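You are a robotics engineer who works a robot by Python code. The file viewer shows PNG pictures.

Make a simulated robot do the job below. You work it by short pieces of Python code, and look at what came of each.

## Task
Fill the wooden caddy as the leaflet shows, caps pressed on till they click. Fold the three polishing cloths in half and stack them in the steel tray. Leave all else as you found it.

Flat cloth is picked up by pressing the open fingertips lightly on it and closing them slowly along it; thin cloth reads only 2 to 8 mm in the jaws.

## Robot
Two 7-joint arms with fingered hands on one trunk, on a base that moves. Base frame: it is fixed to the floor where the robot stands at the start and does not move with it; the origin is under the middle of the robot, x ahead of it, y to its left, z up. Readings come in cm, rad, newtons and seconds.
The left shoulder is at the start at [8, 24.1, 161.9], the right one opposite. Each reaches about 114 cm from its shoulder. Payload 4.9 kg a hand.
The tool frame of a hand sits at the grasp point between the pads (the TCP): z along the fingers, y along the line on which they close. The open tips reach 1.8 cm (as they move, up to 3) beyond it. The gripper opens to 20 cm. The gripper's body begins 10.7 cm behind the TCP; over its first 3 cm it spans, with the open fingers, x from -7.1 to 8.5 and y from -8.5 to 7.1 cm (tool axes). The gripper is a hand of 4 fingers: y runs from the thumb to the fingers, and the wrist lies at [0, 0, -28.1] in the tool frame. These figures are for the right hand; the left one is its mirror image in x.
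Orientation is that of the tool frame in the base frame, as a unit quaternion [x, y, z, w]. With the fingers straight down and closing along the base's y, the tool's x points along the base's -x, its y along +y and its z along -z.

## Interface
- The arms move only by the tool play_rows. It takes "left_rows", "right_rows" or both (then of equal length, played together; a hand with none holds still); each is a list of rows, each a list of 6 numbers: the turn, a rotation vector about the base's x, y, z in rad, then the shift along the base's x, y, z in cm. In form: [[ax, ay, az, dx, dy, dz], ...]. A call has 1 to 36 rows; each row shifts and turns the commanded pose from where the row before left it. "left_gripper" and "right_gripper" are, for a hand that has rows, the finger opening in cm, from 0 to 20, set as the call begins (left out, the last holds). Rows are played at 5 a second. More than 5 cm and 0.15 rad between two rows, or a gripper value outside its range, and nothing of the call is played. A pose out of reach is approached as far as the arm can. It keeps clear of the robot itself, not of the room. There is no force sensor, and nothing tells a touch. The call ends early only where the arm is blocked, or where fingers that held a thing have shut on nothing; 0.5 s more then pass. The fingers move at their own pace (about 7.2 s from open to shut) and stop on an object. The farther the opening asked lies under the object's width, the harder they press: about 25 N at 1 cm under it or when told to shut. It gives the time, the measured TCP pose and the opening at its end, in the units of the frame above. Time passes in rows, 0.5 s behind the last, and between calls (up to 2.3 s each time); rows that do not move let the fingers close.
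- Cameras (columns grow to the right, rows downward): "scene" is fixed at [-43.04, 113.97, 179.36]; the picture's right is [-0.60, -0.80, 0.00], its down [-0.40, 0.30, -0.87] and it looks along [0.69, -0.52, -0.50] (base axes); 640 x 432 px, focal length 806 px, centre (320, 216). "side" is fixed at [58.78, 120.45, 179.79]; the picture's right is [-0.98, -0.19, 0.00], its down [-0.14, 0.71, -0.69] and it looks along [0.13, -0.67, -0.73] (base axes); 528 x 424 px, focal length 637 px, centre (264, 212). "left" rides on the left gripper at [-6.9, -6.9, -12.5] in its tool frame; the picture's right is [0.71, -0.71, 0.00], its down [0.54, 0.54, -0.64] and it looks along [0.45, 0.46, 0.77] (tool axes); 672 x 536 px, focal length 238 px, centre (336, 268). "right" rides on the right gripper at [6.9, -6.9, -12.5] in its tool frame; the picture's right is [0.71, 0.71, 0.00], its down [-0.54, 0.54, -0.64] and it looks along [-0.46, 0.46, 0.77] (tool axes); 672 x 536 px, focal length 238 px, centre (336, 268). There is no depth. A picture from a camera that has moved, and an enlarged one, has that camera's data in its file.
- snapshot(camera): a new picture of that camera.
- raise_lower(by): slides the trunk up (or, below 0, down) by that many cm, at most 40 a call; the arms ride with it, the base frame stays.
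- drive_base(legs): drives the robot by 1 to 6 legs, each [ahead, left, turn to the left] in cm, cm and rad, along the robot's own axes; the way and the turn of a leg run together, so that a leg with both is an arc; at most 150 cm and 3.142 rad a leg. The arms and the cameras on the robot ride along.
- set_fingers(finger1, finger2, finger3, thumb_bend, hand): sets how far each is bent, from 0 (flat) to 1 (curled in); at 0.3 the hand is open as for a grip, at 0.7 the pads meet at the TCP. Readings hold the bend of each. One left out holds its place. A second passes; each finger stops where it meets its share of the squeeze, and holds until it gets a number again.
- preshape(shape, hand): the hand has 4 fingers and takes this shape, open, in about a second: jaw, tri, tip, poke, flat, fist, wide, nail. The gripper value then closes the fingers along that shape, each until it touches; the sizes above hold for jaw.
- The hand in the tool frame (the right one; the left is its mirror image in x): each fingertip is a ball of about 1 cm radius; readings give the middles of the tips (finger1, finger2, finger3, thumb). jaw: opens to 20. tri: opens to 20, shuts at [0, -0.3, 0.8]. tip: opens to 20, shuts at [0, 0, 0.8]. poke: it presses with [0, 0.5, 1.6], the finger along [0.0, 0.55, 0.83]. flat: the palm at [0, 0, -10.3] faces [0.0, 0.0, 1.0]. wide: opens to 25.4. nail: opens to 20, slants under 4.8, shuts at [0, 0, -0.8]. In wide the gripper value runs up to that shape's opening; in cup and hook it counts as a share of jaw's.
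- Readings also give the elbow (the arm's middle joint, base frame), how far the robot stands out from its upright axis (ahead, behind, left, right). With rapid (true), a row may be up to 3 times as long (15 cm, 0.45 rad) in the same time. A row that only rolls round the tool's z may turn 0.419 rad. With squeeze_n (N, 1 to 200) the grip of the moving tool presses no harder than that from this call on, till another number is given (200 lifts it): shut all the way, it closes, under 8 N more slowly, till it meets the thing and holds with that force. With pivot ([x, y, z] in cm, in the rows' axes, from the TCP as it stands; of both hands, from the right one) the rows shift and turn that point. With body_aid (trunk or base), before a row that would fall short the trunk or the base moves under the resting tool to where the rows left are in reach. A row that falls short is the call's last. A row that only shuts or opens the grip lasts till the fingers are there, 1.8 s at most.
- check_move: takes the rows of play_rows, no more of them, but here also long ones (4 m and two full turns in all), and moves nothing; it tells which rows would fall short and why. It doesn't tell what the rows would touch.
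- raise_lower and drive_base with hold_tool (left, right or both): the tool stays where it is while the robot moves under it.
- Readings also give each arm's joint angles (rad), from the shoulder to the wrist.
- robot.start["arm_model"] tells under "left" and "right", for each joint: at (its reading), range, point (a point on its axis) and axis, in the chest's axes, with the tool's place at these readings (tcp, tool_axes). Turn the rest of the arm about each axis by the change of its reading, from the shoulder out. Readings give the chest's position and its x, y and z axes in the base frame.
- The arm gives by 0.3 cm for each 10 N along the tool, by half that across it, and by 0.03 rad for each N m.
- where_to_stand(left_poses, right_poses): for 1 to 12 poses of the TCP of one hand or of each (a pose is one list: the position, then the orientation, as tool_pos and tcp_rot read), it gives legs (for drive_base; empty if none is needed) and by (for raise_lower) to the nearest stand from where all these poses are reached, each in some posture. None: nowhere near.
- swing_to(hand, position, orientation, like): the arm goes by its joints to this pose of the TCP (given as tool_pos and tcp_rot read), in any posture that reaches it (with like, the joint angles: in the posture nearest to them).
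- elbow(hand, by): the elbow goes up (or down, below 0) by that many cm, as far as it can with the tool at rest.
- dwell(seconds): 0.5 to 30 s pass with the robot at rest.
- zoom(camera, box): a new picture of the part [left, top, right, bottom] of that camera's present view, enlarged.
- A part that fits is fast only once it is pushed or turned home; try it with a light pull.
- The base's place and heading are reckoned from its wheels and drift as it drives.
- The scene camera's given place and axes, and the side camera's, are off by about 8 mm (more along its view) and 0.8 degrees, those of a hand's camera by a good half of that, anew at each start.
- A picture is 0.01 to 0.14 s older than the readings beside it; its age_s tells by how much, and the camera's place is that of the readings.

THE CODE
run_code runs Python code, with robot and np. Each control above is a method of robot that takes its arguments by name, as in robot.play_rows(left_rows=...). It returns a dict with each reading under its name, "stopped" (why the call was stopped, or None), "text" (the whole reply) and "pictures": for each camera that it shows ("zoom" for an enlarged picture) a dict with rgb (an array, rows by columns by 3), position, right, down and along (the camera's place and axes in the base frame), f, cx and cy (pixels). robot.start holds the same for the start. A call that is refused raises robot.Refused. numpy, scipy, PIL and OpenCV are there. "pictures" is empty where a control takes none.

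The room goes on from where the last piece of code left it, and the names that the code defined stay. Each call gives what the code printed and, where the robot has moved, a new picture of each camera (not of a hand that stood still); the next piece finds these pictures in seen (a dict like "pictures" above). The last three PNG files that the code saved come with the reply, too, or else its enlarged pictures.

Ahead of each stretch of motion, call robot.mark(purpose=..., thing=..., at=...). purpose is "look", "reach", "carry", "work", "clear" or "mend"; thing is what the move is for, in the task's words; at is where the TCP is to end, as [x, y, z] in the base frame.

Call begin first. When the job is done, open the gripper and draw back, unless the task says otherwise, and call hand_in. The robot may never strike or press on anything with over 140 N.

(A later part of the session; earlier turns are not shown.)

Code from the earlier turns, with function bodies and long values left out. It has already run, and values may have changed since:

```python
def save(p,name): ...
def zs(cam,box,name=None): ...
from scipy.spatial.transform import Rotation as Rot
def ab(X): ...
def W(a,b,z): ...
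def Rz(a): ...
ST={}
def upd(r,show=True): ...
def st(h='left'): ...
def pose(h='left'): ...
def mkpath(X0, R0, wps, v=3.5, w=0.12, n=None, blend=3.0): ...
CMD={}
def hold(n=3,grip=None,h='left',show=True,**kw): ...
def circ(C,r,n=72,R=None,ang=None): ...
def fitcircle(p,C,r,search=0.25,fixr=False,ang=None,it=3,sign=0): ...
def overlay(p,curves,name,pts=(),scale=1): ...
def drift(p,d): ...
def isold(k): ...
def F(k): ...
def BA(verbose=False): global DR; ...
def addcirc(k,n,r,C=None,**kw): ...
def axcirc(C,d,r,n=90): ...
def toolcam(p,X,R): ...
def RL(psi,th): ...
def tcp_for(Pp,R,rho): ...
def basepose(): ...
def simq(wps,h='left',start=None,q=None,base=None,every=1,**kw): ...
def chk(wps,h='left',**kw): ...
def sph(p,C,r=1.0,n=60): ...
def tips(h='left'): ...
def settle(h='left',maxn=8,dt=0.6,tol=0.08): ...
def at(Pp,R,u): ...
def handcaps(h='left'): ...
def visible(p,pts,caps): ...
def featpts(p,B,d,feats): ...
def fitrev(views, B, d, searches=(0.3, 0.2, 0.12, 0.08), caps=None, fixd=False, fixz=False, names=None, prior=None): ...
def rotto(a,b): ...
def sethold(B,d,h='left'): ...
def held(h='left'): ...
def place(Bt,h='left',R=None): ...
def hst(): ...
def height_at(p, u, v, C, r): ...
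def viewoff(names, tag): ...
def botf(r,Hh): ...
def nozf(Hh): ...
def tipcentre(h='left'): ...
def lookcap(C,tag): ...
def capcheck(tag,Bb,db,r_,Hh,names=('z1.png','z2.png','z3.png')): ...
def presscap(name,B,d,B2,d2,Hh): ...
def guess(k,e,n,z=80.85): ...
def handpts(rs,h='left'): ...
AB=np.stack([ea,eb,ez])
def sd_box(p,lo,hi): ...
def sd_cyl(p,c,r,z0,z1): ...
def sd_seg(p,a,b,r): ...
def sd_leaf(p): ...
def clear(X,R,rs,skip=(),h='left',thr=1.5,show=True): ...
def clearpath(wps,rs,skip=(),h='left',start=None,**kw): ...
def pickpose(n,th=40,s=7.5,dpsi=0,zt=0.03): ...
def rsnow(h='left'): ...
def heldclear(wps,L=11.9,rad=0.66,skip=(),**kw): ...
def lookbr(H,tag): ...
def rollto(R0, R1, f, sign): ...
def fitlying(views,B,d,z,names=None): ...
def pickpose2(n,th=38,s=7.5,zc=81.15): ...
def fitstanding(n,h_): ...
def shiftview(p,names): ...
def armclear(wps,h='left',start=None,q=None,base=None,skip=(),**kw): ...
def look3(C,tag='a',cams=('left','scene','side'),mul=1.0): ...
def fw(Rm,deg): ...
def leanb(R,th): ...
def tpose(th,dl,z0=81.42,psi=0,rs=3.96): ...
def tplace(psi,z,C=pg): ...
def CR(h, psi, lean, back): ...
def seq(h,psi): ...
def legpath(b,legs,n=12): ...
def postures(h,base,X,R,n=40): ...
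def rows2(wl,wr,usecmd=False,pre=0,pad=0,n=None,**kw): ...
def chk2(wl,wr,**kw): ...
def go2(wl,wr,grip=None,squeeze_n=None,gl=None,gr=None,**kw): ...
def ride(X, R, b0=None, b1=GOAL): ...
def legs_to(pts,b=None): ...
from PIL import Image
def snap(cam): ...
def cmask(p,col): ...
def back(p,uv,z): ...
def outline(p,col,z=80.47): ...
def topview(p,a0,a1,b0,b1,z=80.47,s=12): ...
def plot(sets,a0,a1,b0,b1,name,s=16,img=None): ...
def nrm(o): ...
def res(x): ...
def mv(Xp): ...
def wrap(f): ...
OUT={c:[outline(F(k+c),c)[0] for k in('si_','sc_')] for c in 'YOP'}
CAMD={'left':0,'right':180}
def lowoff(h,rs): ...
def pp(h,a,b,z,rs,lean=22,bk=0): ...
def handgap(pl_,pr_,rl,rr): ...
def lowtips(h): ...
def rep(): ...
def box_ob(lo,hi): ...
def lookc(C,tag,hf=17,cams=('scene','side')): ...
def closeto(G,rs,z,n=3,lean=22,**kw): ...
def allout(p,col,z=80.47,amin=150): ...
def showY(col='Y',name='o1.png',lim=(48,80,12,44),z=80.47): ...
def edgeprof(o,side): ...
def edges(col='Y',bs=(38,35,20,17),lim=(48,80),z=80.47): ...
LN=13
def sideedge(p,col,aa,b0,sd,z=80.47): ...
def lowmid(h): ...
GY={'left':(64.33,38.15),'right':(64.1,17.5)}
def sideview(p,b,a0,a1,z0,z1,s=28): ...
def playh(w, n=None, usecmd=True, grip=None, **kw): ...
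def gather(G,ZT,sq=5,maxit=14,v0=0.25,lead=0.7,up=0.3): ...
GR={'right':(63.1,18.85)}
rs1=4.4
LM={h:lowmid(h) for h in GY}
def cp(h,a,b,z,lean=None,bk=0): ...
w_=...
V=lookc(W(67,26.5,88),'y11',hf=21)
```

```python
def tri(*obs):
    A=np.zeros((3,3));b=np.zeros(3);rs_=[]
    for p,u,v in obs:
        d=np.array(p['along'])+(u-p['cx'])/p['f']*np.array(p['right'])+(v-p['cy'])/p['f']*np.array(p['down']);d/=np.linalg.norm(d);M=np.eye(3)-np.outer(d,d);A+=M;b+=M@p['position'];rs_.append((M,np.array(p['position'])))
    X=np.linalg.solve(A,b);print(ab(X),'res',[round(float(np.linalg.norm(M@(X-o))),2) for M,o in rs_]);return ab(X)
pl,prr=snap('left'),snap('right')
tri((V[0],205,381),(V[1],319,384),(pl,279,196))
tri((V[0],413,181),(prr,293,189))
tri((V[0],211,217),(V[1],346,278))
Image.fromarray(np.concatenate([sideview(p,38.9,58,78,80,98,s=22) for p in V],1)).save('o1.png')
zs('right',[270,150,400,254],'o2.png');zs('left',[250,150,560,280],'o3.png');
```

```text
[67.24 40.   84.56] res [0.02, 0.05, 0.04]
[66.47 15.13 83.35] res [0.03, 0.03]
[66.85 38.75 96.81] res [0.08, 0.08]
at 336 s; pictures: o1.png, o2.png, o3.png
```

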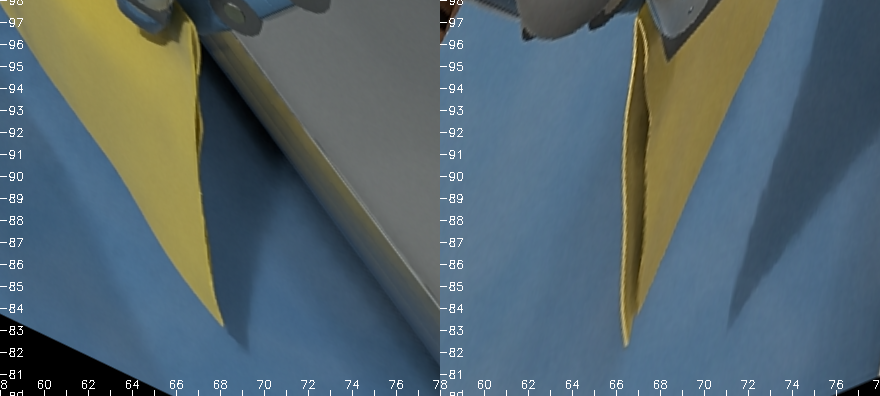

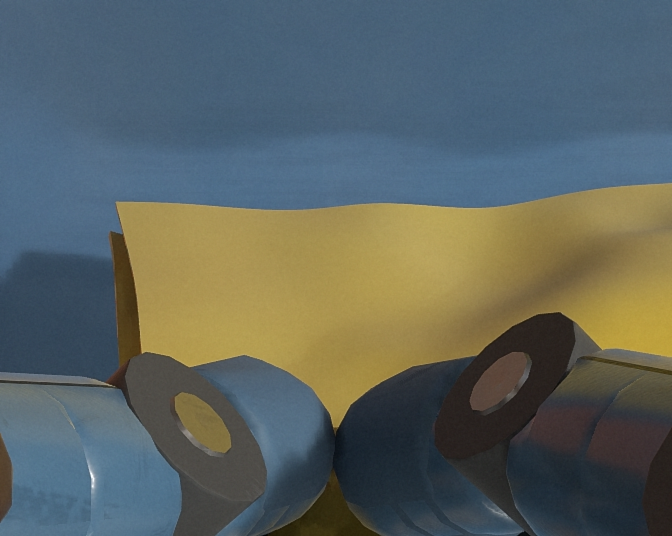

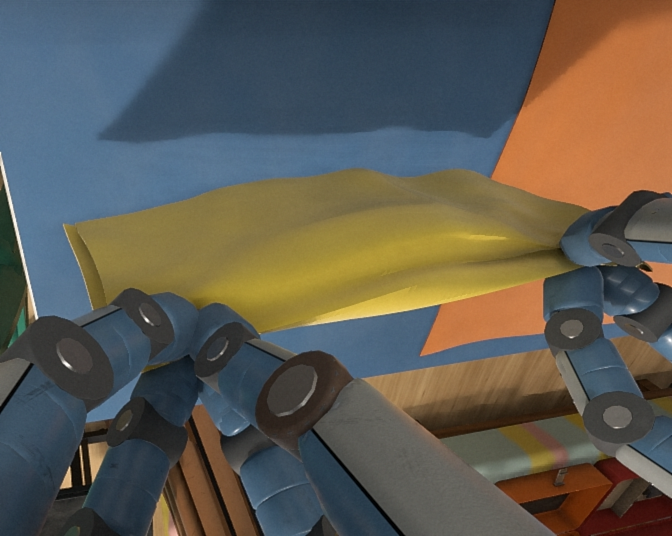

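```python
def laypath(h,b,L,zf,aend=93.1,a0=95.2,hend=2.7,bk=15):
    ap=aend-L+1.2
    pts=[(a0-0.5,84.6+L,8),(a0,zf+L+0.4,8),(a0-2.0,zf+L-1.0,9),(a0-5,zf+L-3.5,11),(a0-8,zf+max(L-6.3,hend+0.9),13),(ap+1,zf+hend+0.15,bk),(ap,zf+hend,bk)]
    return [cp(h,a,b,z,bk=k) for a,z,k in pts]
LL={'left':11.3,'right':10.4};BB={'left':36.5,'right':15.9}
w_={h:[cp(h,74,BB[h],84.9+LL[h],bk=3)]+laypath(h,BB[h],LL[h],80.6) for h in LL}
for h in w_:
    clearpath(w_[h],[1.5]*4,h=h,v=2);clear(*w_[h][-1],[2.7]*4,h=h,thr=2);armclear(w_[h],h=h)
chk2(w_['left'],w_['right'],v=2.5)
```

```text
Traceback (most recent call last):
  File "code78", line 42, in clear
    dd=f(p)-S[:,3];j=dd.argmin()
       ~^^^
  File "code151", line 21, in <lambda>
    def wrap(f): return lambda p:f((((p@AB)-PIV-[dx[0],dx[1],0])@Rz(dx[2])+PIV)@AB.T)
                                 ~^^^^^^^^^^^^^^^^^^^^^^^^^^^^^^^^^^^^^^^^^^^^^^^^^^^
  File "code92", line 5, in <lambda>
    OB['table']=lambda p:sd_box(p,[49.5,-43.2,76],[117.3,43,ZT]);OB['caddy']=lambda p:sd_box(p,[84.35,-20.6,80],[95.55,9.45,84.33])
                         ~~~~~~^^^^^^^^^^^^^^^^^^^^^^^^^^^^^^^^^
  File "code78", line 23, in sd_box
    q=np.maximum(np.array(lo)-p,p-np.array(hi));return np.linalg.norm(np.maximum(q,0),axis=1)+np.minimum(q.max(1),0)
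                                ~^~~~~~~~~~~~~
TypeError: unsupported operand type(s) for -: 'float' and 'dict'
at 336 s; pictures: none, as the robot has not moved
```

```python
ZT=80.32
for h in w_:
    clearpath(w_[h],[1.5]*4,h=h,v=2);clear(*w_[h][-1],[2.7]*4,h=h,thr=2);armclear(w_[h],h=h)
chk2(w_['left'],w_['right'],v=2.5)
```

```text
clearance 26 rows {'tray': (0.22, 3, 25), 'table': (1.96, 0, 25)}
{'table': (1.56, 0), 'tray': (-0.15, 1)}
16 rows; min [-0.77  1.09  1.66  0.49 -1.2  -1.52  1.27] max [-0.2   1.25  1.89  1.69 -0.84 -1.12  1.87] end [-0.56  1.09  1.89  1.16 -0.84 -1.13  1.36] err 0.00 elbow [ 36.03  36.24 130.44] forearm {}
clearance 25 rows {'tray': (0.71, 3, 24), 'table': (1.37, 0, 24)}
{'table': (0.97, 0), 'tray': (-0.01, 3)}
16 rows; min [-0.35  0.66 -1.28  0.08 -0.8  -1.57 -0.62] max [ 0.45  1.15  1.04  1.57  1.09 -0.87  0.16] end [-0.35  1.02  1.04  0.08 -0.8  -0.87 -0.62] err 5.86 elbow [ 47.61  18.96 130.6 ] forearm {}
21 rows: right hand would fall short: row 14 (row 14: the arm is stretched; short by 1.1 cm and 0.0 rad; another posture of the arm reaches the last pose; with body_aid the robot looks for a place from which the rows are in reach)
left fingertips at the last pose, as now bent (base frame): [[62.3, 67.1, 83.6], [60.7, 66.2, 83.0], [61.1, 64.9, 83.6], [62.4, 65.6, 83.7]]
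right fingertips at the last pose, as now bent (base frame): [[69.0, 49.2, 83.3], [70.7, 50.1, 83.8], [71.5, 48.5, 83.5], [69.8, 47.4, 82.8]]
at 338 s; pictures: scene, side
```

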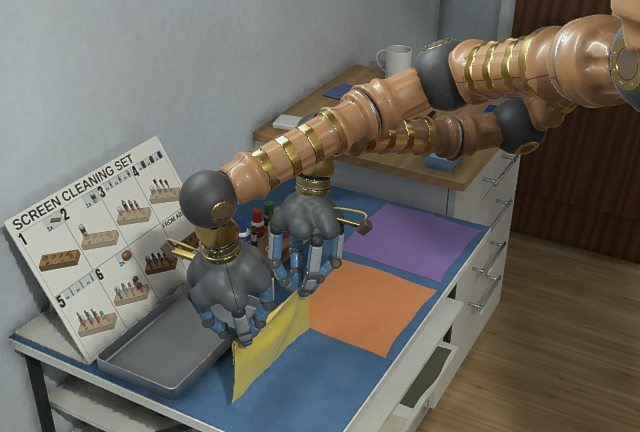

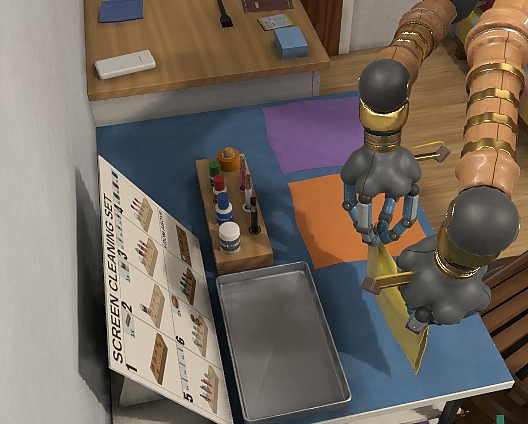

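```python
def laypath(h,b,L,zf,aend=93.3,a0=95.2,hend=3.2,bk=14,bf=26):
    ap=aend-L+1.3
    pts=[(a0-0.7,84.7+L,bf),(a0,zf+L+0.4,bf),(a0-2.0,zf+L-1.0,bf),(a0-5,zf+L-3.3,bf-4),(a0-8,zf+max(L-5.8,hend+0.8),bk+3),(ap+1,zf+hend+0.15,bk),(ap,zf+hend,bk)]
    return [cp(h,a,b,z,bk=k) for a,z,k in pts]
w_={h:[cp(h,74,BB[h],84.9+LL[h],bk=6)]+laypath(h,BB[h],LL[h],80.6) for h in LL}
for h in w_:
    clearpath(w_[h],[1.5]*4,h=h,v=2);clear(*w_[h][-1],[2.7]*4,h=h,thr=2);armclear(w_[h],h=h)
chk2(w_['left'],w_['right'],v=2.5)
```

```text
clearance 25 rows {'tray': (0.84, 3, 24)}
{'tray': (0.47, 3)}
15 rows; min [-0.78  1.1   1.8   1.03 -1.06 -1.52  1.26] max [-0.47  1.24  1.88  1.7  -0.78 -1.04  1.41] end [-0.55  1.1   1.88  1.14 -0.86 -1.14  1.38] err 0.00 elbow [ 36.13  36.61 130.63] forearm {}
clearance 25 rows {'tray': (0.94, 3, 24), 'table': (1.89, 0, 24)}
{'table': (1.5, 0), 'tray': (0.19, 3)}
15 rows; min [ 0.15  0.66 -1.28  0.9   0.65 -1.56 -0.08] max [ 0.45  0.9  -1.16  1.58  0.76 -0.94  0.16] end [ 0.21  0.77 -1.2   0.99  0.73 -1.06 -0.06] err 0.00 elbow [ 48.37   4.71 121.24] forearm {}
21 rows: every row is in reach
left fingertips at the last pose, as now bent (base frame): [[62.6, 67.2, 84.1], [61.0, 66.3, 83.5], [61.5, 65.0, 84.1], [62.8, 65.8, 84.2]]
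right fingertips at the last pose, as now bent (base frame): [[69.3, 49.3, 83.8], [71.0, 50.2, 84.2], [71.8, 48.6, 83.9], [70.0, 47.5, 83.3]]
at 338 s; pictures: scene, side
```

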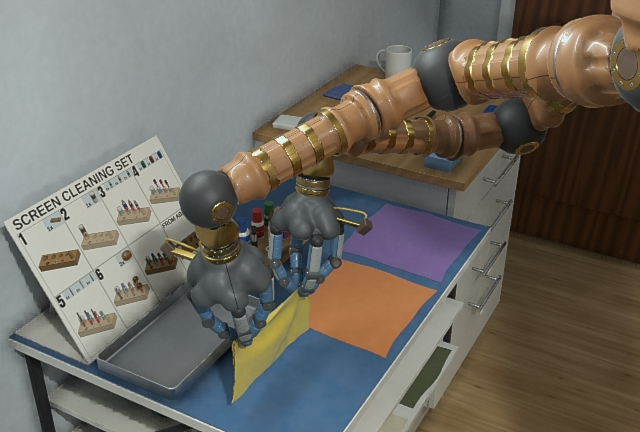

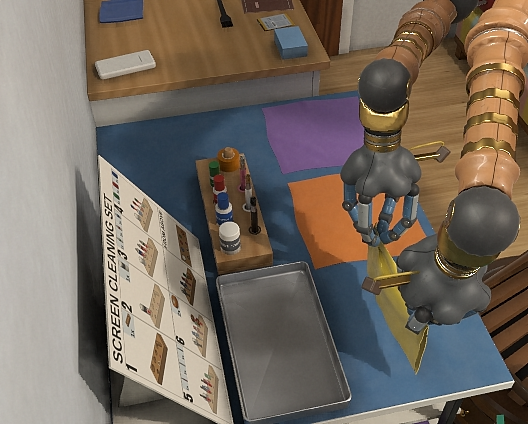

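```python
robot.mark(purpose='carry',thing='yellow polishing cloth',at=list(w_['left'][-1][0]))
playh({h:w_[h][:3] for h in w_},v=2.2,blend=1.5);rep()
V=lookc(W(92,26.5,85),'y12',hf=21)
```

```text
left gap 0.0 rs [1.25 1.25 1.25 0.72] low [[94.46, 36.47, 91.69], [96.13, 36.57, 92.76]] up [[94.18, 35.07, 92.32], [95.63, 35.28, 92.74]] err [ 0.09 -0.01 -0.  ]
right gap 1.29 rs [1.22 1.48 1.33 1.48] low [[94.48, 15.81, 90.66], [96.26, 15.97, 91.78]] up [[94.39, 17.56, 91.07], [96.15, 17.83, 92.04]] err [ 0.08 -0.04 -0.03]
at 343 s; pictures: scene, right, left, side, 899_zoom.png, 901_zoom.png
```

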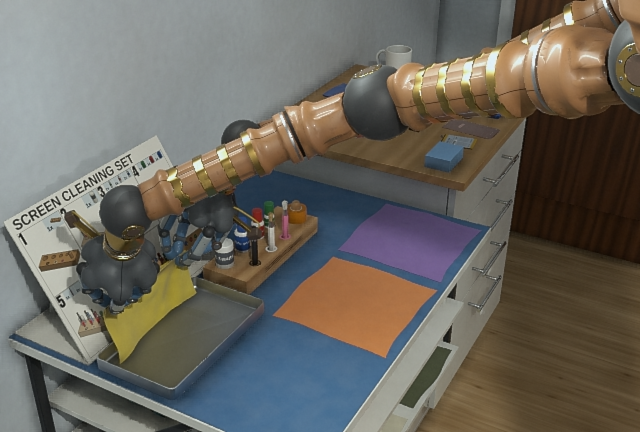

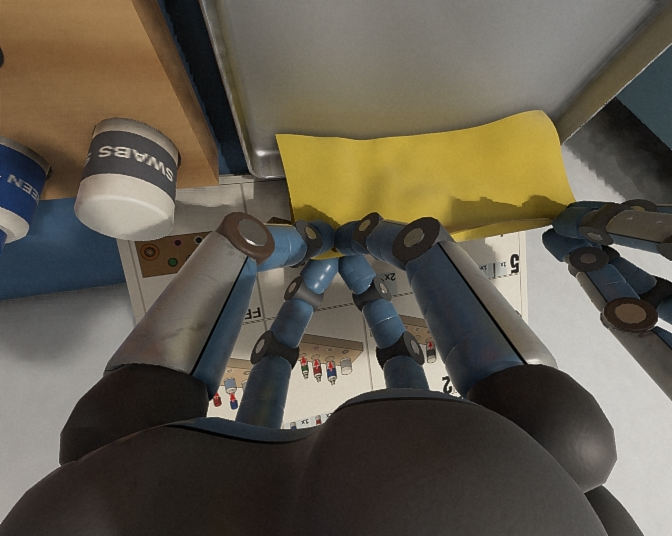

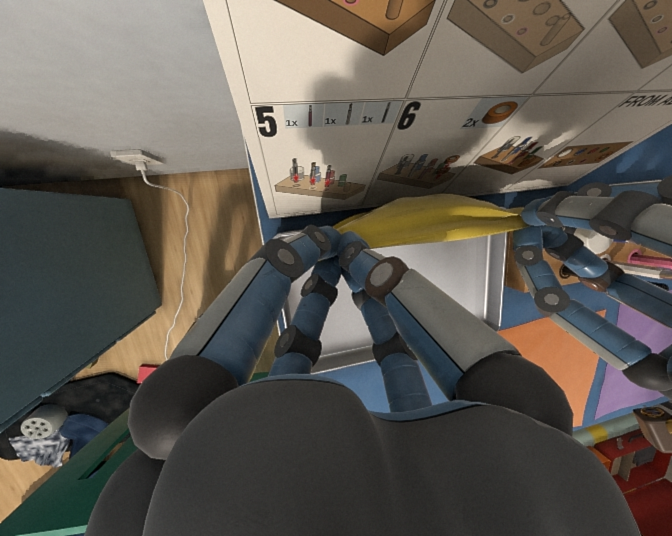

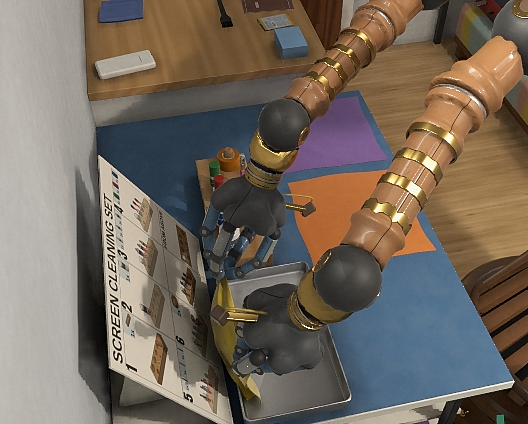

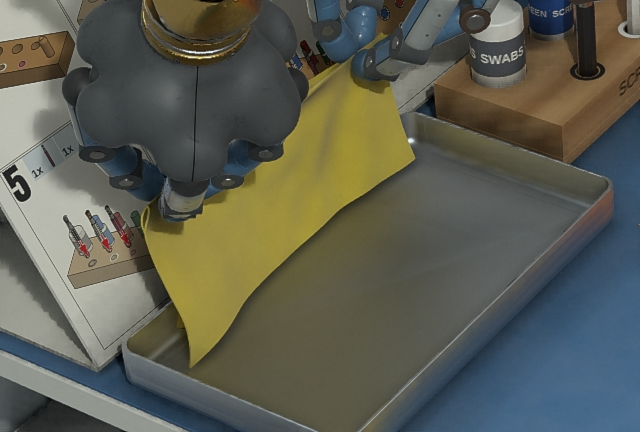

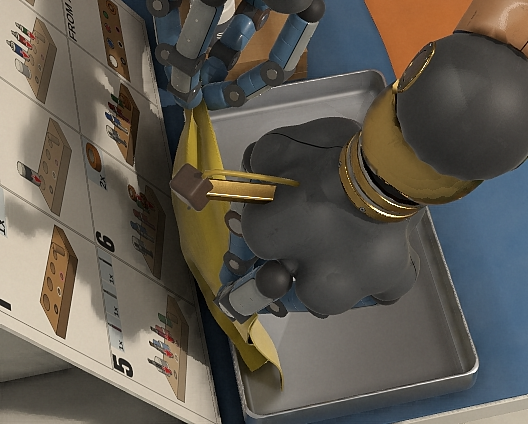

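```python
pl,prr=snap('left'),snap('right')
tri((V[0],193,365),(V[1],281,391),(prr,543,111))
tri((V[0],414,158),(prr,276,134))
tri((V[0],179,327),(V[1],252,372))
V2=lookc(W(93,37,83),'y13',hf=8)
```

```text
[93.18 38.57 81.  ] res [0.12, 0.19, 0.13]
[93.98 14.01 81.23] res [0.09, 0.09]
[95.27 37.15 82.19] res [0.06, 0.06]
at 344 s; pictures: 906_zoom.png, 908_zoom.png
```

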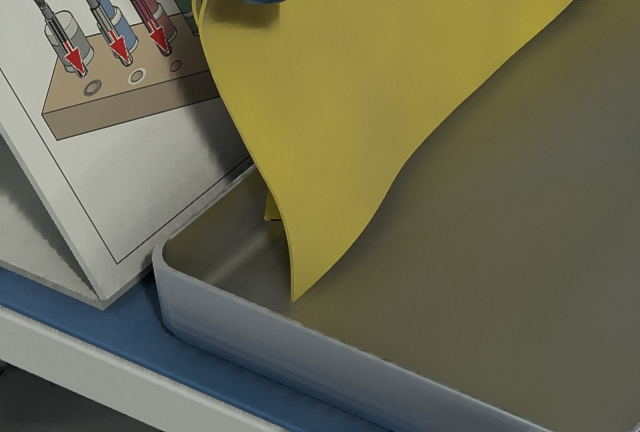

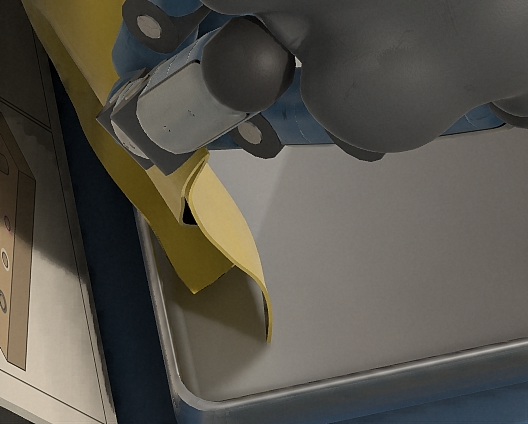

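```python
zf=80.6
def seg(h,pts): return [cp(h,a,BB[h],zf+LL[h]+dz,bk=k) for a,dz,k in pts]
w1={h:seg(h,[(94.2,0.0,24),(91.3,-0.5,18),(89.2,-1.8,15)]) for h in LL}
chk2(w1['left'],w1['right'])
playh(w1,v=1.2,w=0.06,blend=1.0);rep()
V=lookc(W(90,26.5,84),'y14',hf=21)
```

```text
3 rows: every row is in reach
left fingertips at the last pose, as now bent (base frame): [[67.9, 69.6, 90.4], [66.3, 68.6, 89.7], [66.8, 67.3, 90.3], [68.0, 68.1, 90.5]]
right fingertips at the last pose, as now bent (base frame): [[73.9, 51.3, 89.1], [75.5, 52.3, 89.7], [76.2, 50.6, 89.4], [74.6, 49.6, 88.7]]
Traceback (most recent call last):
  File "code184", line 5, in <module>
    playh(w1,v=1.2,w=0.06,blend=1.0);rep()
    ~~~~~^^^^^^^^^^^^^^^^^^^^^^^^^^^
TypeError: playh() got multiple values for argument 'w'
at 344 s; pictures: scene, side
```

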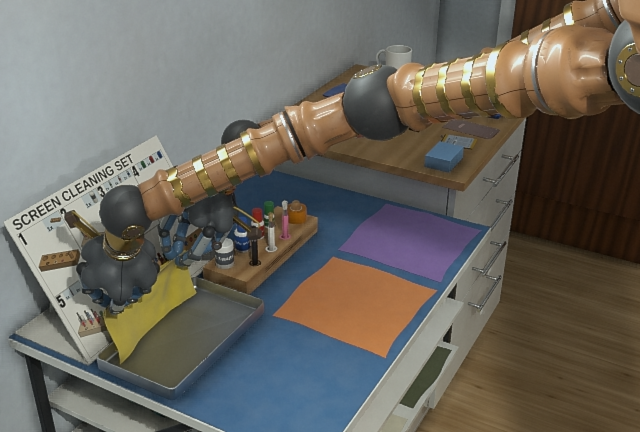

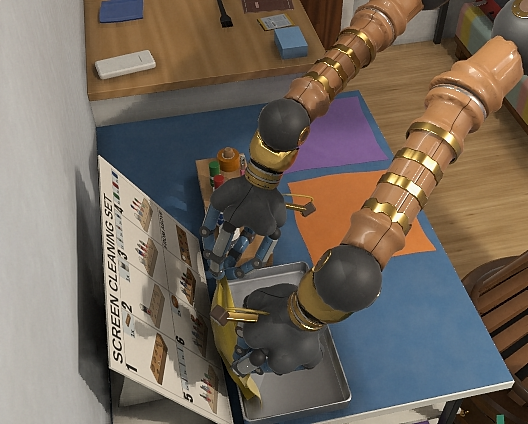

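```python
playh(w1,v=1.1,blend=1.0);rep()
V=lookc(W(90,26.5,84),'y14',hf=21)
```

```text
left gap 0.0 rs [1.26 1.25 1.25 0.72] low [[88.27, 36.48, 89.71], [90.04, 36.7, 90.36]] up [[88.13, 35.08, 90.39], [89.63, 35.3, 90.53]] err [0.01 0.01 0.05]
right gap 1.29 rs [1.22 1.48 1.33 1.48] low [[88.28, 15.8, 88.59], [90.24, 15.96, 89.35]] up [[88.26, 17.54, 89.01], [90.18, 17.82, 89.61]] err [-0.   -0.05 -0.07]
at 346 s; pictures: scene, right, left, side, 913_zoom.png, 915_zoom.png
```

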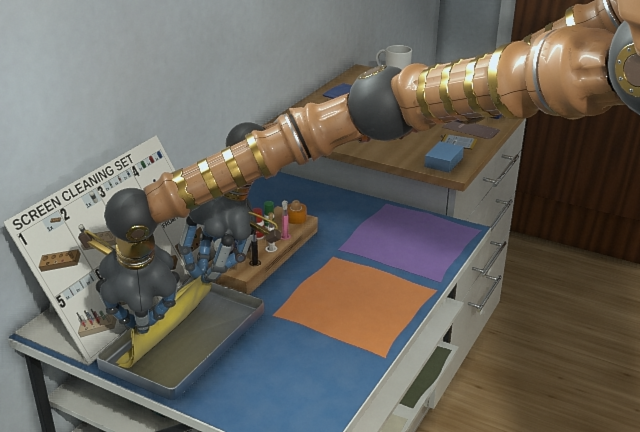

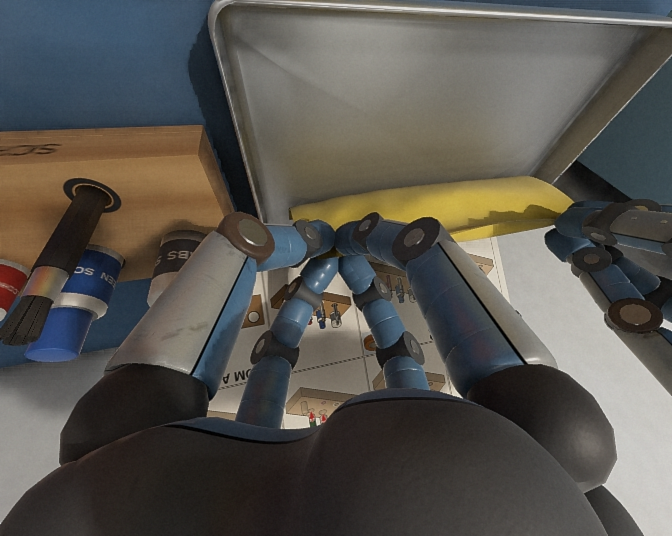

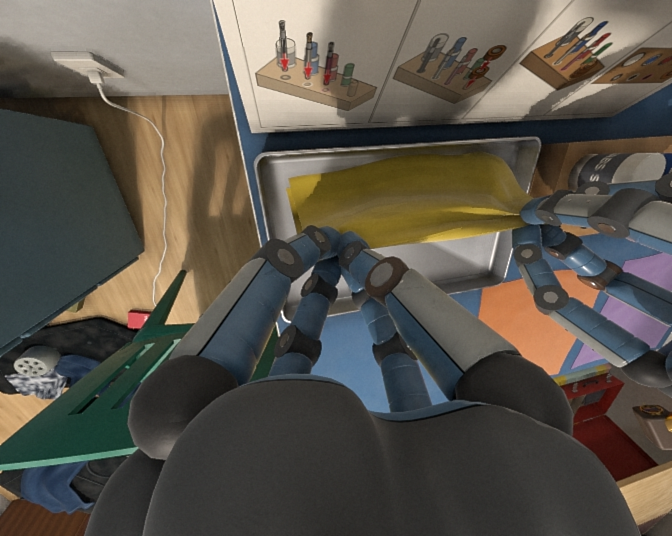

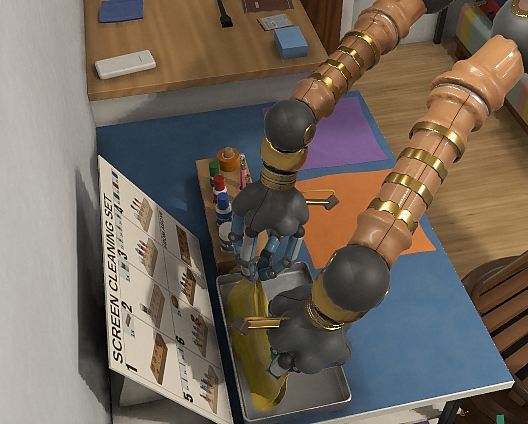

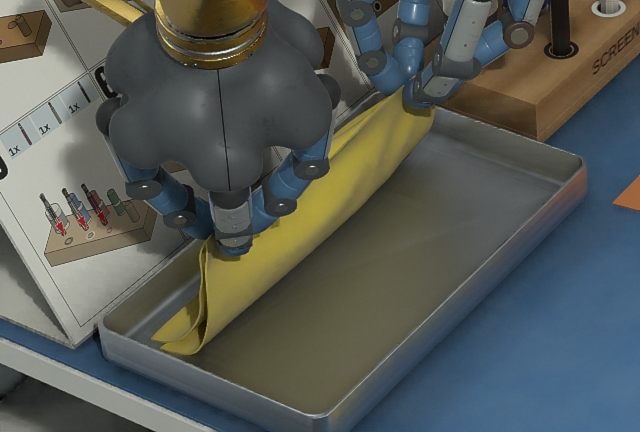

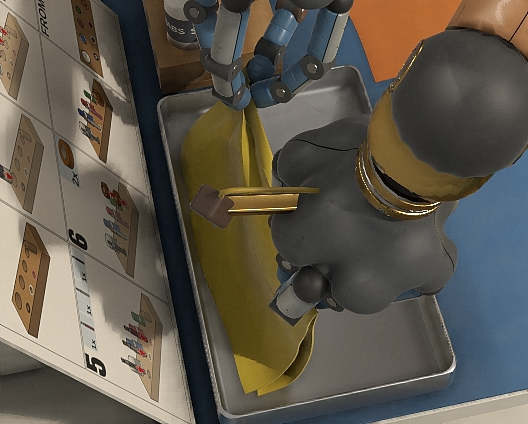

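```python
tri((V[0],161,348),(V[1],259,395));tri((V[0],152,338),(V[1],247,393))
w2={h:[cp(h,86.8,BB[h],zf+LL[h]-4.3,bk=14),cp(h,93.2-LL[h]+2.4,BB[h],zf+3.7,bk=14),cp(h,93.2-LL[h]+1.3,BB[h],zf+3.15,bk=14)] for h in LL}
playh(w2,v=1.1,blend=1.0);rep()
V=lookc(W(88,26.5,83),'y15',hf=21)
```

```text
[93.22 39.05 80.97] res [0.04, 0.04]
[94.09 38.84 81.27] res [0.04, 0.04]
left gap 0.0 rs [1.26 1.25 1.28 0.72] low [[82.33, 36.52, 83.34], [84.11, 36.74, 83.97]] up [[82.29, 34.96, 84.06], [83.7, 35.34, 84.14]] err [0.07 0.04 0.01]
right gap 1.29 rs [1.22 1.48 1.33 1.48] low [[83.14, 15.81, 83.22], [85.12, 15.99, 83.94]] up [[83.13, 17.56, 83.63], [85.06, 17.85, 84.2]] err [-0.03 -0.03 -0.01]
at 350 s; pictures: scene, right, left, side, 919_zoom.png, 921_zoom.png
```

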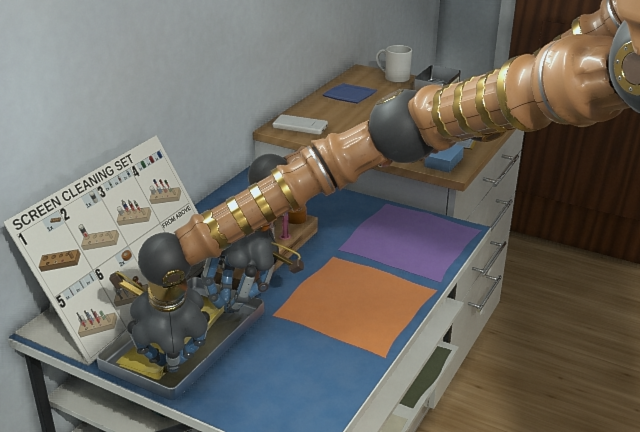

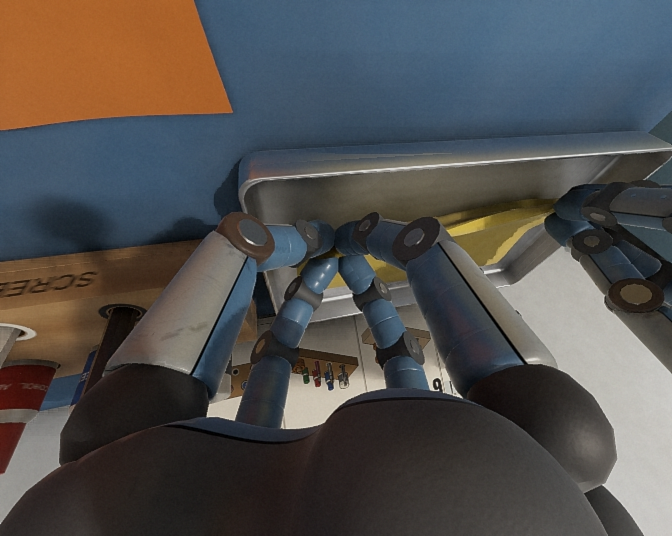

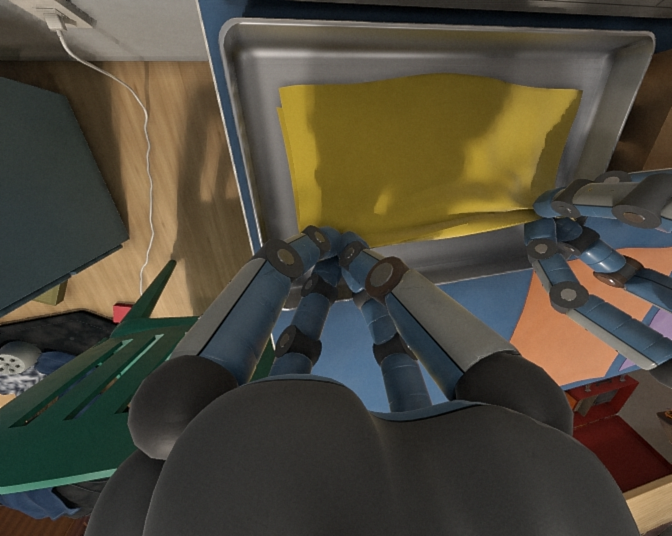

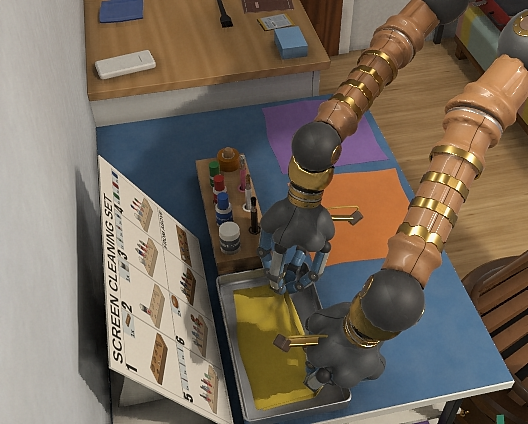

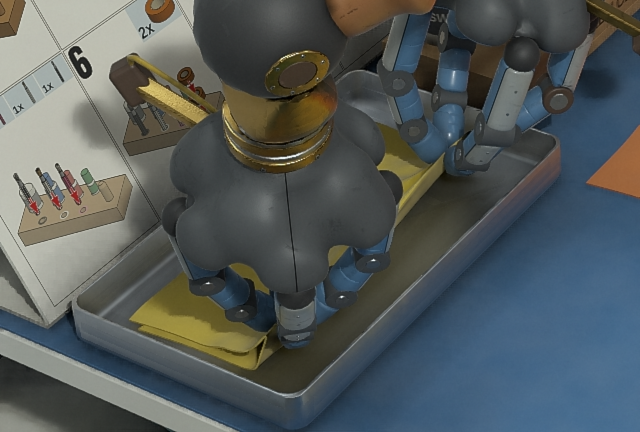

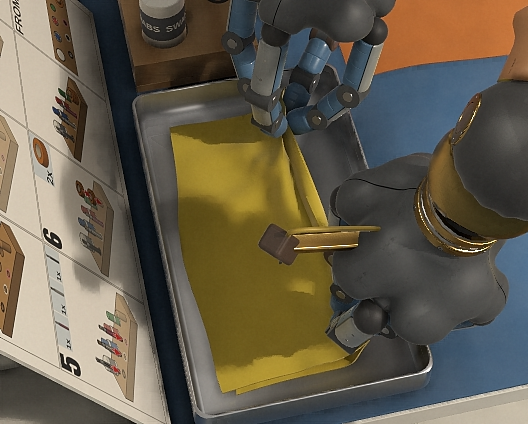

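```python
pl=snap('left')
im1=plot([],76,99,9,44,None,s=16,img=topview(pl,76,99,9,44,z=80.9,s=16))
im2=plot([],76,99,9,44,None,s=16,img=topview(V[1],76,99,9,44,z=80.9,s=16))
Image.fromarray(np.concatenate([im1,im2],1)).save('o1.png')
V2=lookc(W(85,38,82),'y16',hf=8)
Image.fromarray(np.concatenate([sideview(p,38.7,77,97,79,87,s=32) for p in V2],0)).save('o2.png')
```

```text
at 353 s; pictures: o1.png, o2.png
```

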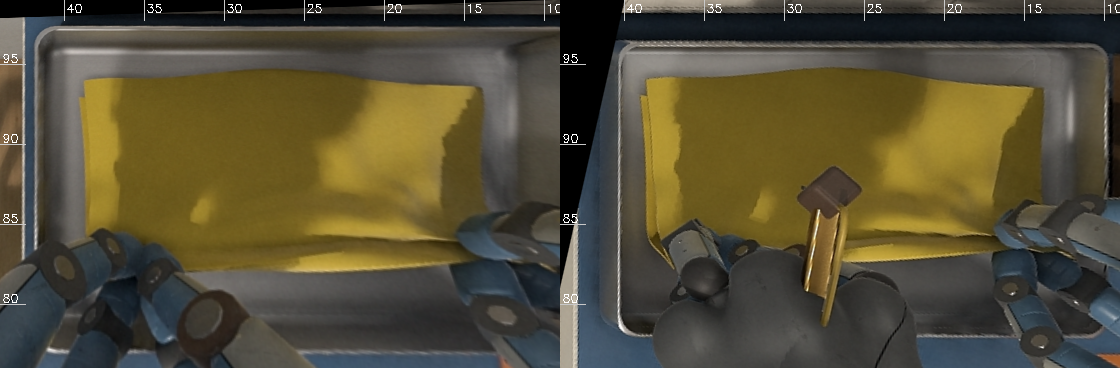

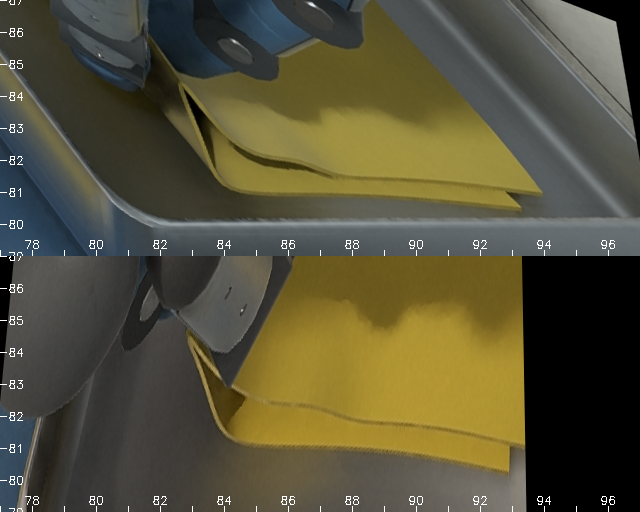

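```python
w3={'left':[cp('left',82.3,BB['left'],83.6,bk=6)],'right':[cp('right',82.4,BB['right'],83.5,bk=6)]}
w4={'left':[cp('left',82.1,BB['left'],84.2,bk=5),cp('left',81.3,BB['left'],85.6,bk=4),cp('left',79,BB['left']+0.5,90,bk=2)],'right':[cp('right',82.1,BB['right'],84.2,bk=5),cp('right',81.0,BB['right'],85.6,bk=4),cp('right',78.5,BB['right'],90,bk=2)]}
for h in w3:
    clear(*w3[h][0],[1.5]*4,h=h);clear(*w3[h][0],[2.4]*4,h=h);clearpath(w4[h],[2.6]*4,h=h,start=w3[h][0],v=1)
```

```text
{'tray': (0.81, 0)}
{'tray': (0.33, 0)}
clearance 10 rows {'tray': (0.27, 0, 0)}
{'tray': (0.29, 1)}
{'tray': (-0.05, 0)}
clearance 10 rows {'table': (1.57, 0, 0), 'tray': (-0.12, 0, 0)}
at 353 s; pictures: none, as the robot has not moved
```

```python
w3={'left':[cp('left',82.3,BB['left'],83.8,bk=6)],'right':[cp('right',82.6,BB['right']+0.1,84.0,bk=5)]}
w4={'left':[cp('left',82.1,BB['left'],84.5,bk=5),cp('left',81.3,BB['left'],85.9,bk=4),cp('left',79,BB['left']+0.5,91,bk=2)],'right':[cp('right',82.3,BB['right']+0.1,84.6,bk=5),cp('right',81.2,BB['right'],86.0,bk=4),cp('right',78.5,BB['right'],91,bk=2)]}
ok=True
for h in w3:
    c=clear(*w3[h][0],[2.6]*4,h=h);ok&=c.get('tray',(9,))[0]>0.15
if ok:
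    playh(w3,n=3)
    robot.mark(purpose='clear',thing='yellow polishing cloth',at=list(w4['left'][-1][0]))
    playh(w4,grip=3.2,pre=4,v=1.2,blend=0.6);rep()
    V=lookc(W(88,26.5,83),'y17',hf=19)
```

```text
{'tray': (0.36, 0)}
{'tray': (0.38, 0)}
left gap 3.31 rs [2.59 2.56 2.62 2.6 ] low [[77.2, 38.1, 91.03], [80.86, 38.09, 91.18]] up [[77.13, 34.54, 91.91], [80.87, 34.59, 91.98]] err [ 0.02 -0.04  0.03]
right gap 3.0 rs [2.52 2.61 2.6  2.52] low [[76.71, 15.13, 90.31], [80.35, 15.05, 90.61]] up [[76.69, 18.57, 91.24], [80.36, 18.58, 91.38]] err [-0.05 -0.06  0.05]
at 360 s; pictures: scene, right, left, side, 931_zoom.png, 933_zoom.png
```

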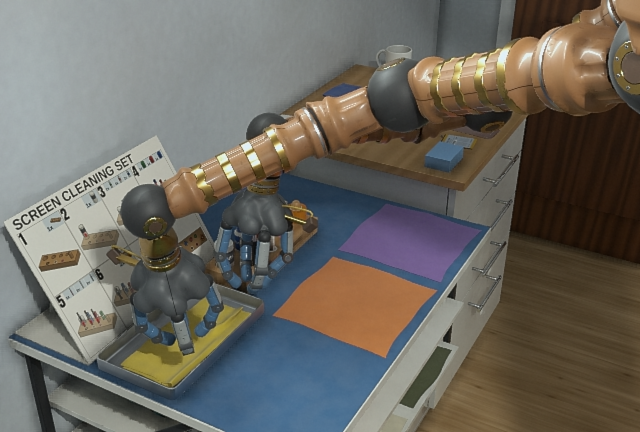

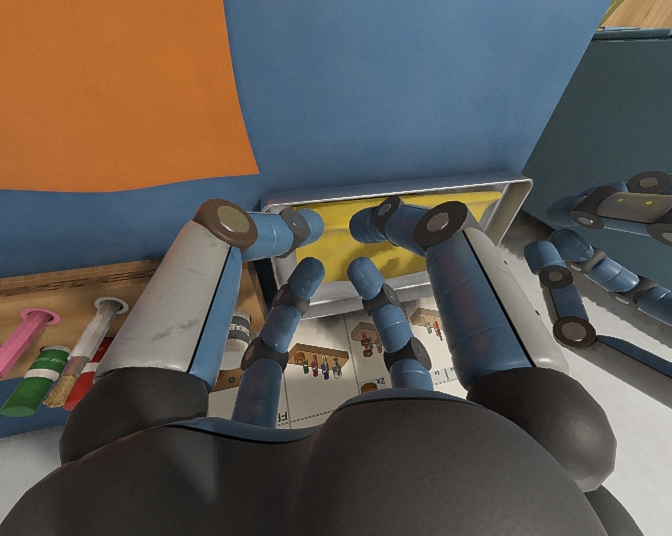

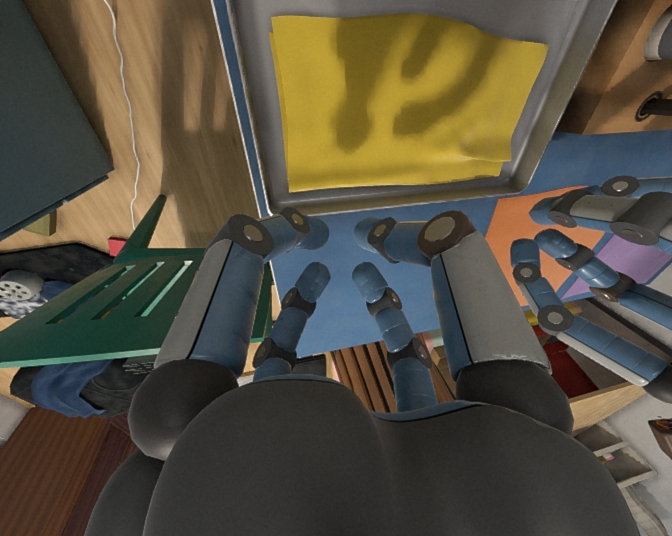

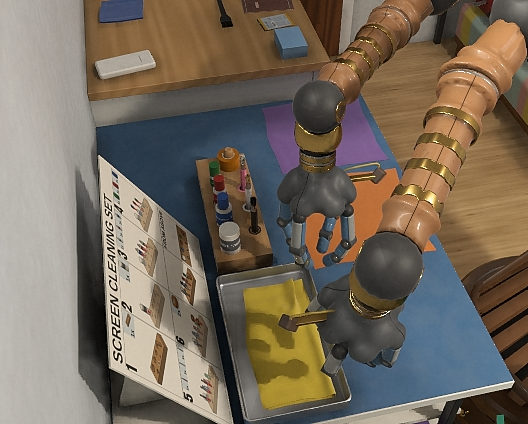

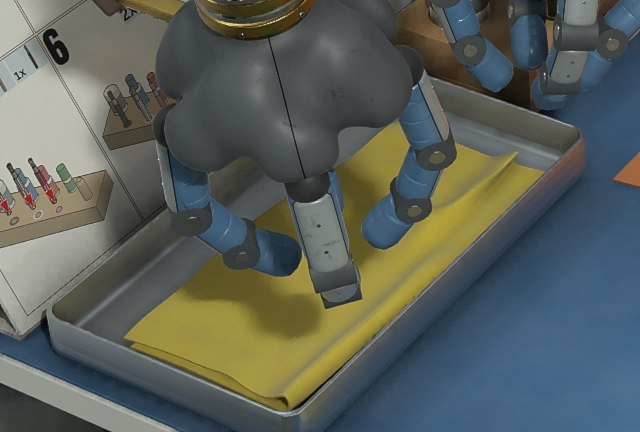

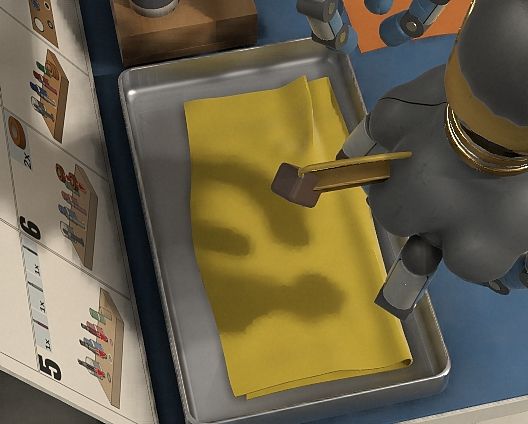

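```python
def traytop(z,name='o1.png',cams=('left','side')):
    ims=[]
    for cam in cams:
        p=lookc(W(87.5,26.4,z),'tt',hf=19,cams=(cam,))[0] if cam in('side','scene') else snap(cam)
        ims.append(plot([],76,99,9,44,None,s=16,img=topview(p,76,99,9,44,z=z,s=16)))
    Image.fromarray(np.concatenate(ims,1)).save(name)
traytop(81.0)
V2=lookc(W(83,16,81),'y18',hf=7);save(V2[0],'o2.png');save(V2[1],'o3.png')
```

```text
at 360 s; pictures: o1.png, o2.png, o3.png
```

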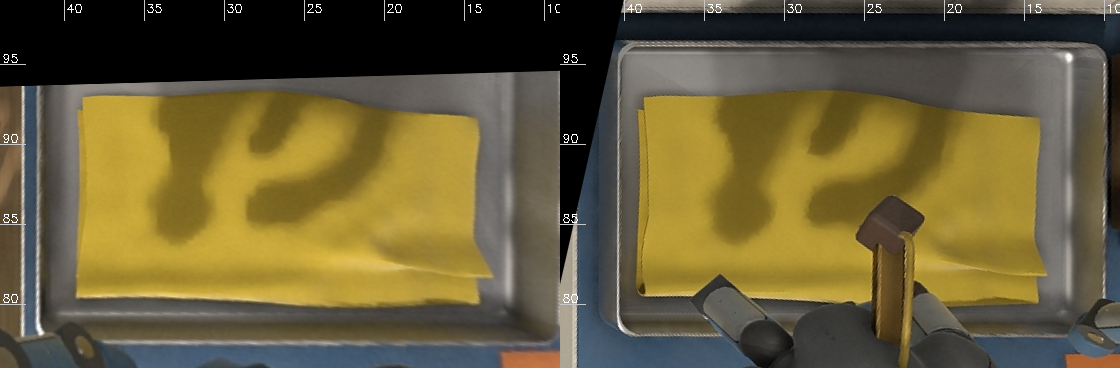

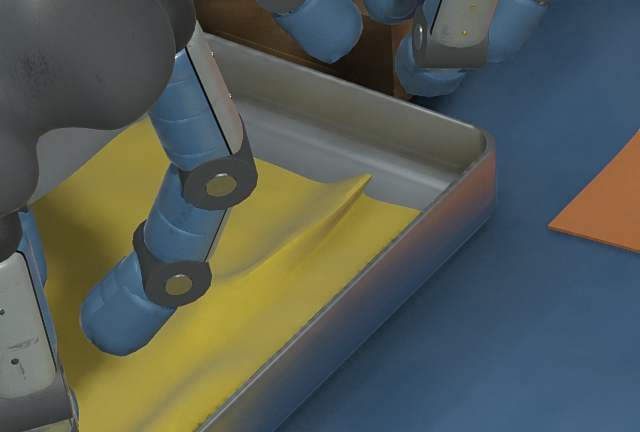

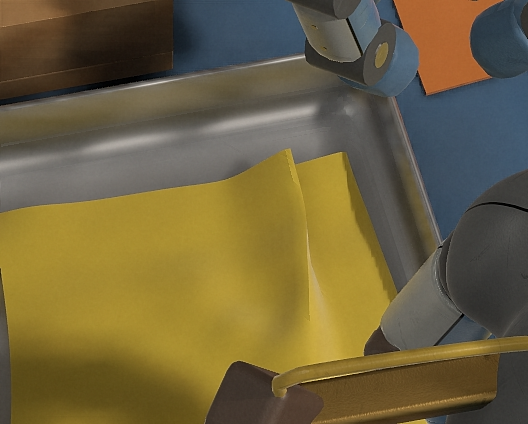

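```python
def pinchpts(col,kl=1,kr=1):
    G={}
    for h,sd,k in(('left',1,kl),('right',-1,kr)):
        vals=[]
        for o in OUT[col]:
            q=o@AB.T;bm=(q[:,1].min()+q[:,1].max())/2;side=q[(q[:,1]-bm)*sd>10.5]
            eb_=lambda a:np.median(side[np.abs(side[:,0]-a)<0.3][:,1])
            b=(eb_(61)+eb_(67))/2-sd*1.92*k;m=q[np.abs(q[:,1]-b)<0.3];a=(m[:,0].min()+m[:,0].max())/2
            vals.append((a,b,eb_(a-2.9)-sd*1.92*k,eb_(a+2.9)-sd*1.92*k))
        print(h,np.round(vals,2).tolist());v=np.mean(vals,0);G[h]=(round(v[0],2),round((v[2]+v[3])/2,2),v[3]-v[2])
    return G
GO=pinchpts('O');print(GO)
def pp2(h,a,b,z,rs,lean,yaw=0,bk=0):
    R=Rz(yaw)@CR(h,CAMD[h],lean,bk);return (W(a,b,z)-R@lowoff(h,rs),R)
YW={h:np.arctan2(GO[h][2],5.8) for h in GO};print(np.degrees(list(YW.values())))
G={h:GO[h][:2] for h in GO};rs0=5.45
hov={h:pp2(h,*G[h],82.3,rs0,LN,YW[h]) for h in G};print(handgap(hov['left'],hov['right'],rs0,rs0))
w_={'left':[pp2('left',71,31,92,rs0,LN),pp2('left',G['left'][0],G['left'][1]+1.5,87,rs0,LN,YW['left']),hov['left']],
    'right':[pp2('right',70,7,92,rs0,LN),pp2('right',G['right'][0],G['right'][1]-0.5,87,rs0,LN,YW['right']),hov['right']]}
chk2(w_['left'],w_['right'],v=3)
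for h in w_: clearpath(w_[h],[rs0]*4,h=h,v=3);armclear(w_[h],h=h)
a,b=rows2(w_['left'],w_['right'],v=3);Pl,Pr=pose('left'),pose('right');g=[]
for i,(ra,rb) in enumerate(zip(a,b)):
    Pl=(Pl[0]+ra[3:],Rot.from_rotvec(ra[:3]).as_matrix()@Pl[1]);Pr=(Pr[0]+rb[3:],Rot.from_rotvec(rb[:3]).as_matrix()@Pr[1]);g.append(round(handgap(Pl,Pr,rs0,rs0),1))
print(g)
```

```text
left [[64.25, 10.18, 10.38, 9.94], [64.24, 10.2, 10.39, 9.96]]
right [[63.6, -11.27, -11.02, -11.5], [63.61, -11.29, -11.02, -11.52]]
{'left': (np.float64(64.24), np.float64(10.17), np.float64(-0.4361527851315241)), 'right': (np.float64(63.6), np.float64(-11.26), np.float64(-0.49018429074606296))}
[-4.3  -4.83]
2.224278196457828
15 rows: every row is in reach
left fingertips at the last pose, as now bent (base frame): [[57.2, 33.7, 82.8], [53.7, 32.5, 82.8], [54.9, 29.1, 83.6], [58.4, 30.3, 83.6]]
right fingertips at the last pose, as now bent (base frame): [[59.4, 19.7, 83.5], [62.8, 20.9, 83.5], [64.0, 17.5, 82.7], [60.5, 16.4, 82.6]]
clearance 15 rows {'table': (0.98, 0, 14)}
13 rows; min [-1.19  1.18  1.83  1.29 -1.08 -1.42  1.46] max [-0.61  1.23  2.08  1.58 -0.99 -1.18  1.69] end [-1.18  1.18  2.08  1.43 -0.99 -1.18  1.69] err 0.00 elbow [ 29.42  12.14 133.08] forearm {}
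clearance 14 rows {'table': (0.98, 0, 13)}
13 rows; min [ 0.31  0.47 -1.59  1.25  0.66 -1.62 -0.25] max [ 1.23  0.78 -1.19  1.74  0.85 -1.41  0.04] end [ 1.22  0.47 -1.59  1.66  0.66 -1.52 -0.25] err 0.00 elbow [ 35.31 -17.82 112.11] forearm {}
[7.5, 7.0, 6.4, 5.9, 5.5, 5.2, 5.0, 4.8, 4.7, 4.5, 4.4, 4.2, 3.4, 2.6, 2.2]
at 360 s; pictures: scene, side
```

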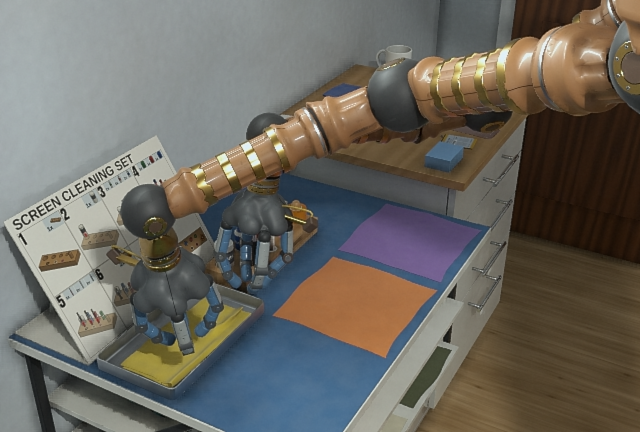

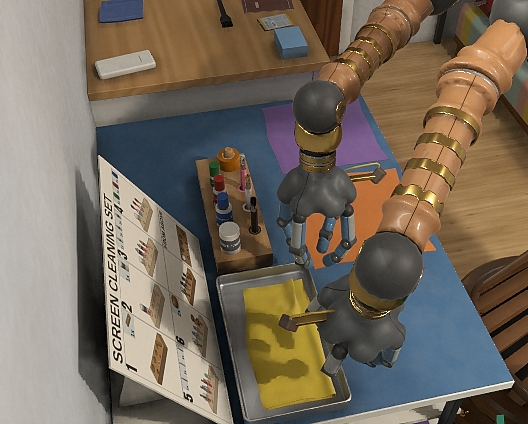

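```python
robot.mark(purpose='reach',thing='orange polishing cloth',at=list(hov['left'][0]))
playh(w_,grip=2*rs0-2,v=3,usecmd=False);rep()
ZP={'left':81.13,'right':81.2}
playh({h:[pp2(h,*G[h],ZP[h],rs0,LN,YW[h])] for h in G},n=3,usecmd=False);rep()
E1=edges('O',bs=(10,7,-8,-11))
V=lookc(W(64,-0.5,82),'o0',hf=19)
```

```text
left gap 8.97 rs [5.41 5.44 5.33 5.41] low [[60.44, 10.54, 82.34], [68.1, 9.93, 82.45]] up [[59.94, 3.12, 83.95], [67.52, 2.52, 84.14]] err [0.02 0.08 0.06]
right gap 8.78 rs [5.4  5.4  5.38 5.45] low [[59.87, -10.91, 82.24], [67.52, -11.47, 82.34]] up [[60.49, -3.47, 84.01], [68.09, -4.06, 83.99]] err [ 0.09  0.04 -0.02]
left gap 8.93 rs [5.33 5.28 5.33 5.41] low [[60.44, 10.31, 81.41], [68.04, 9.86, 81.38]] up [[59.96, 3.1, 83.0], [67.55, 2.52, 83.17]] err [0.04 0.07 0.25]
right gap 8.85 rs [5.4  5.4  5.41 5.32] low [[59.72, -10.86, 81.52], [67.43, -11.51, 81.46]] up [[60.35, -3.51, 83.08], [67.95, -4.18, 83.1]] err [-0.09 -0.04  0.21]
far  [76.76 76.79 76.32 76.22]  near [52.85 52.76 52.05 51.76]  len [23.91 24.02 24.27 24.46]  mid [64.8  64.78 64.19 63.99]
at 365 s; pictures: scene, right, left, side, 949_zoom.png, 951_zoom.png
```

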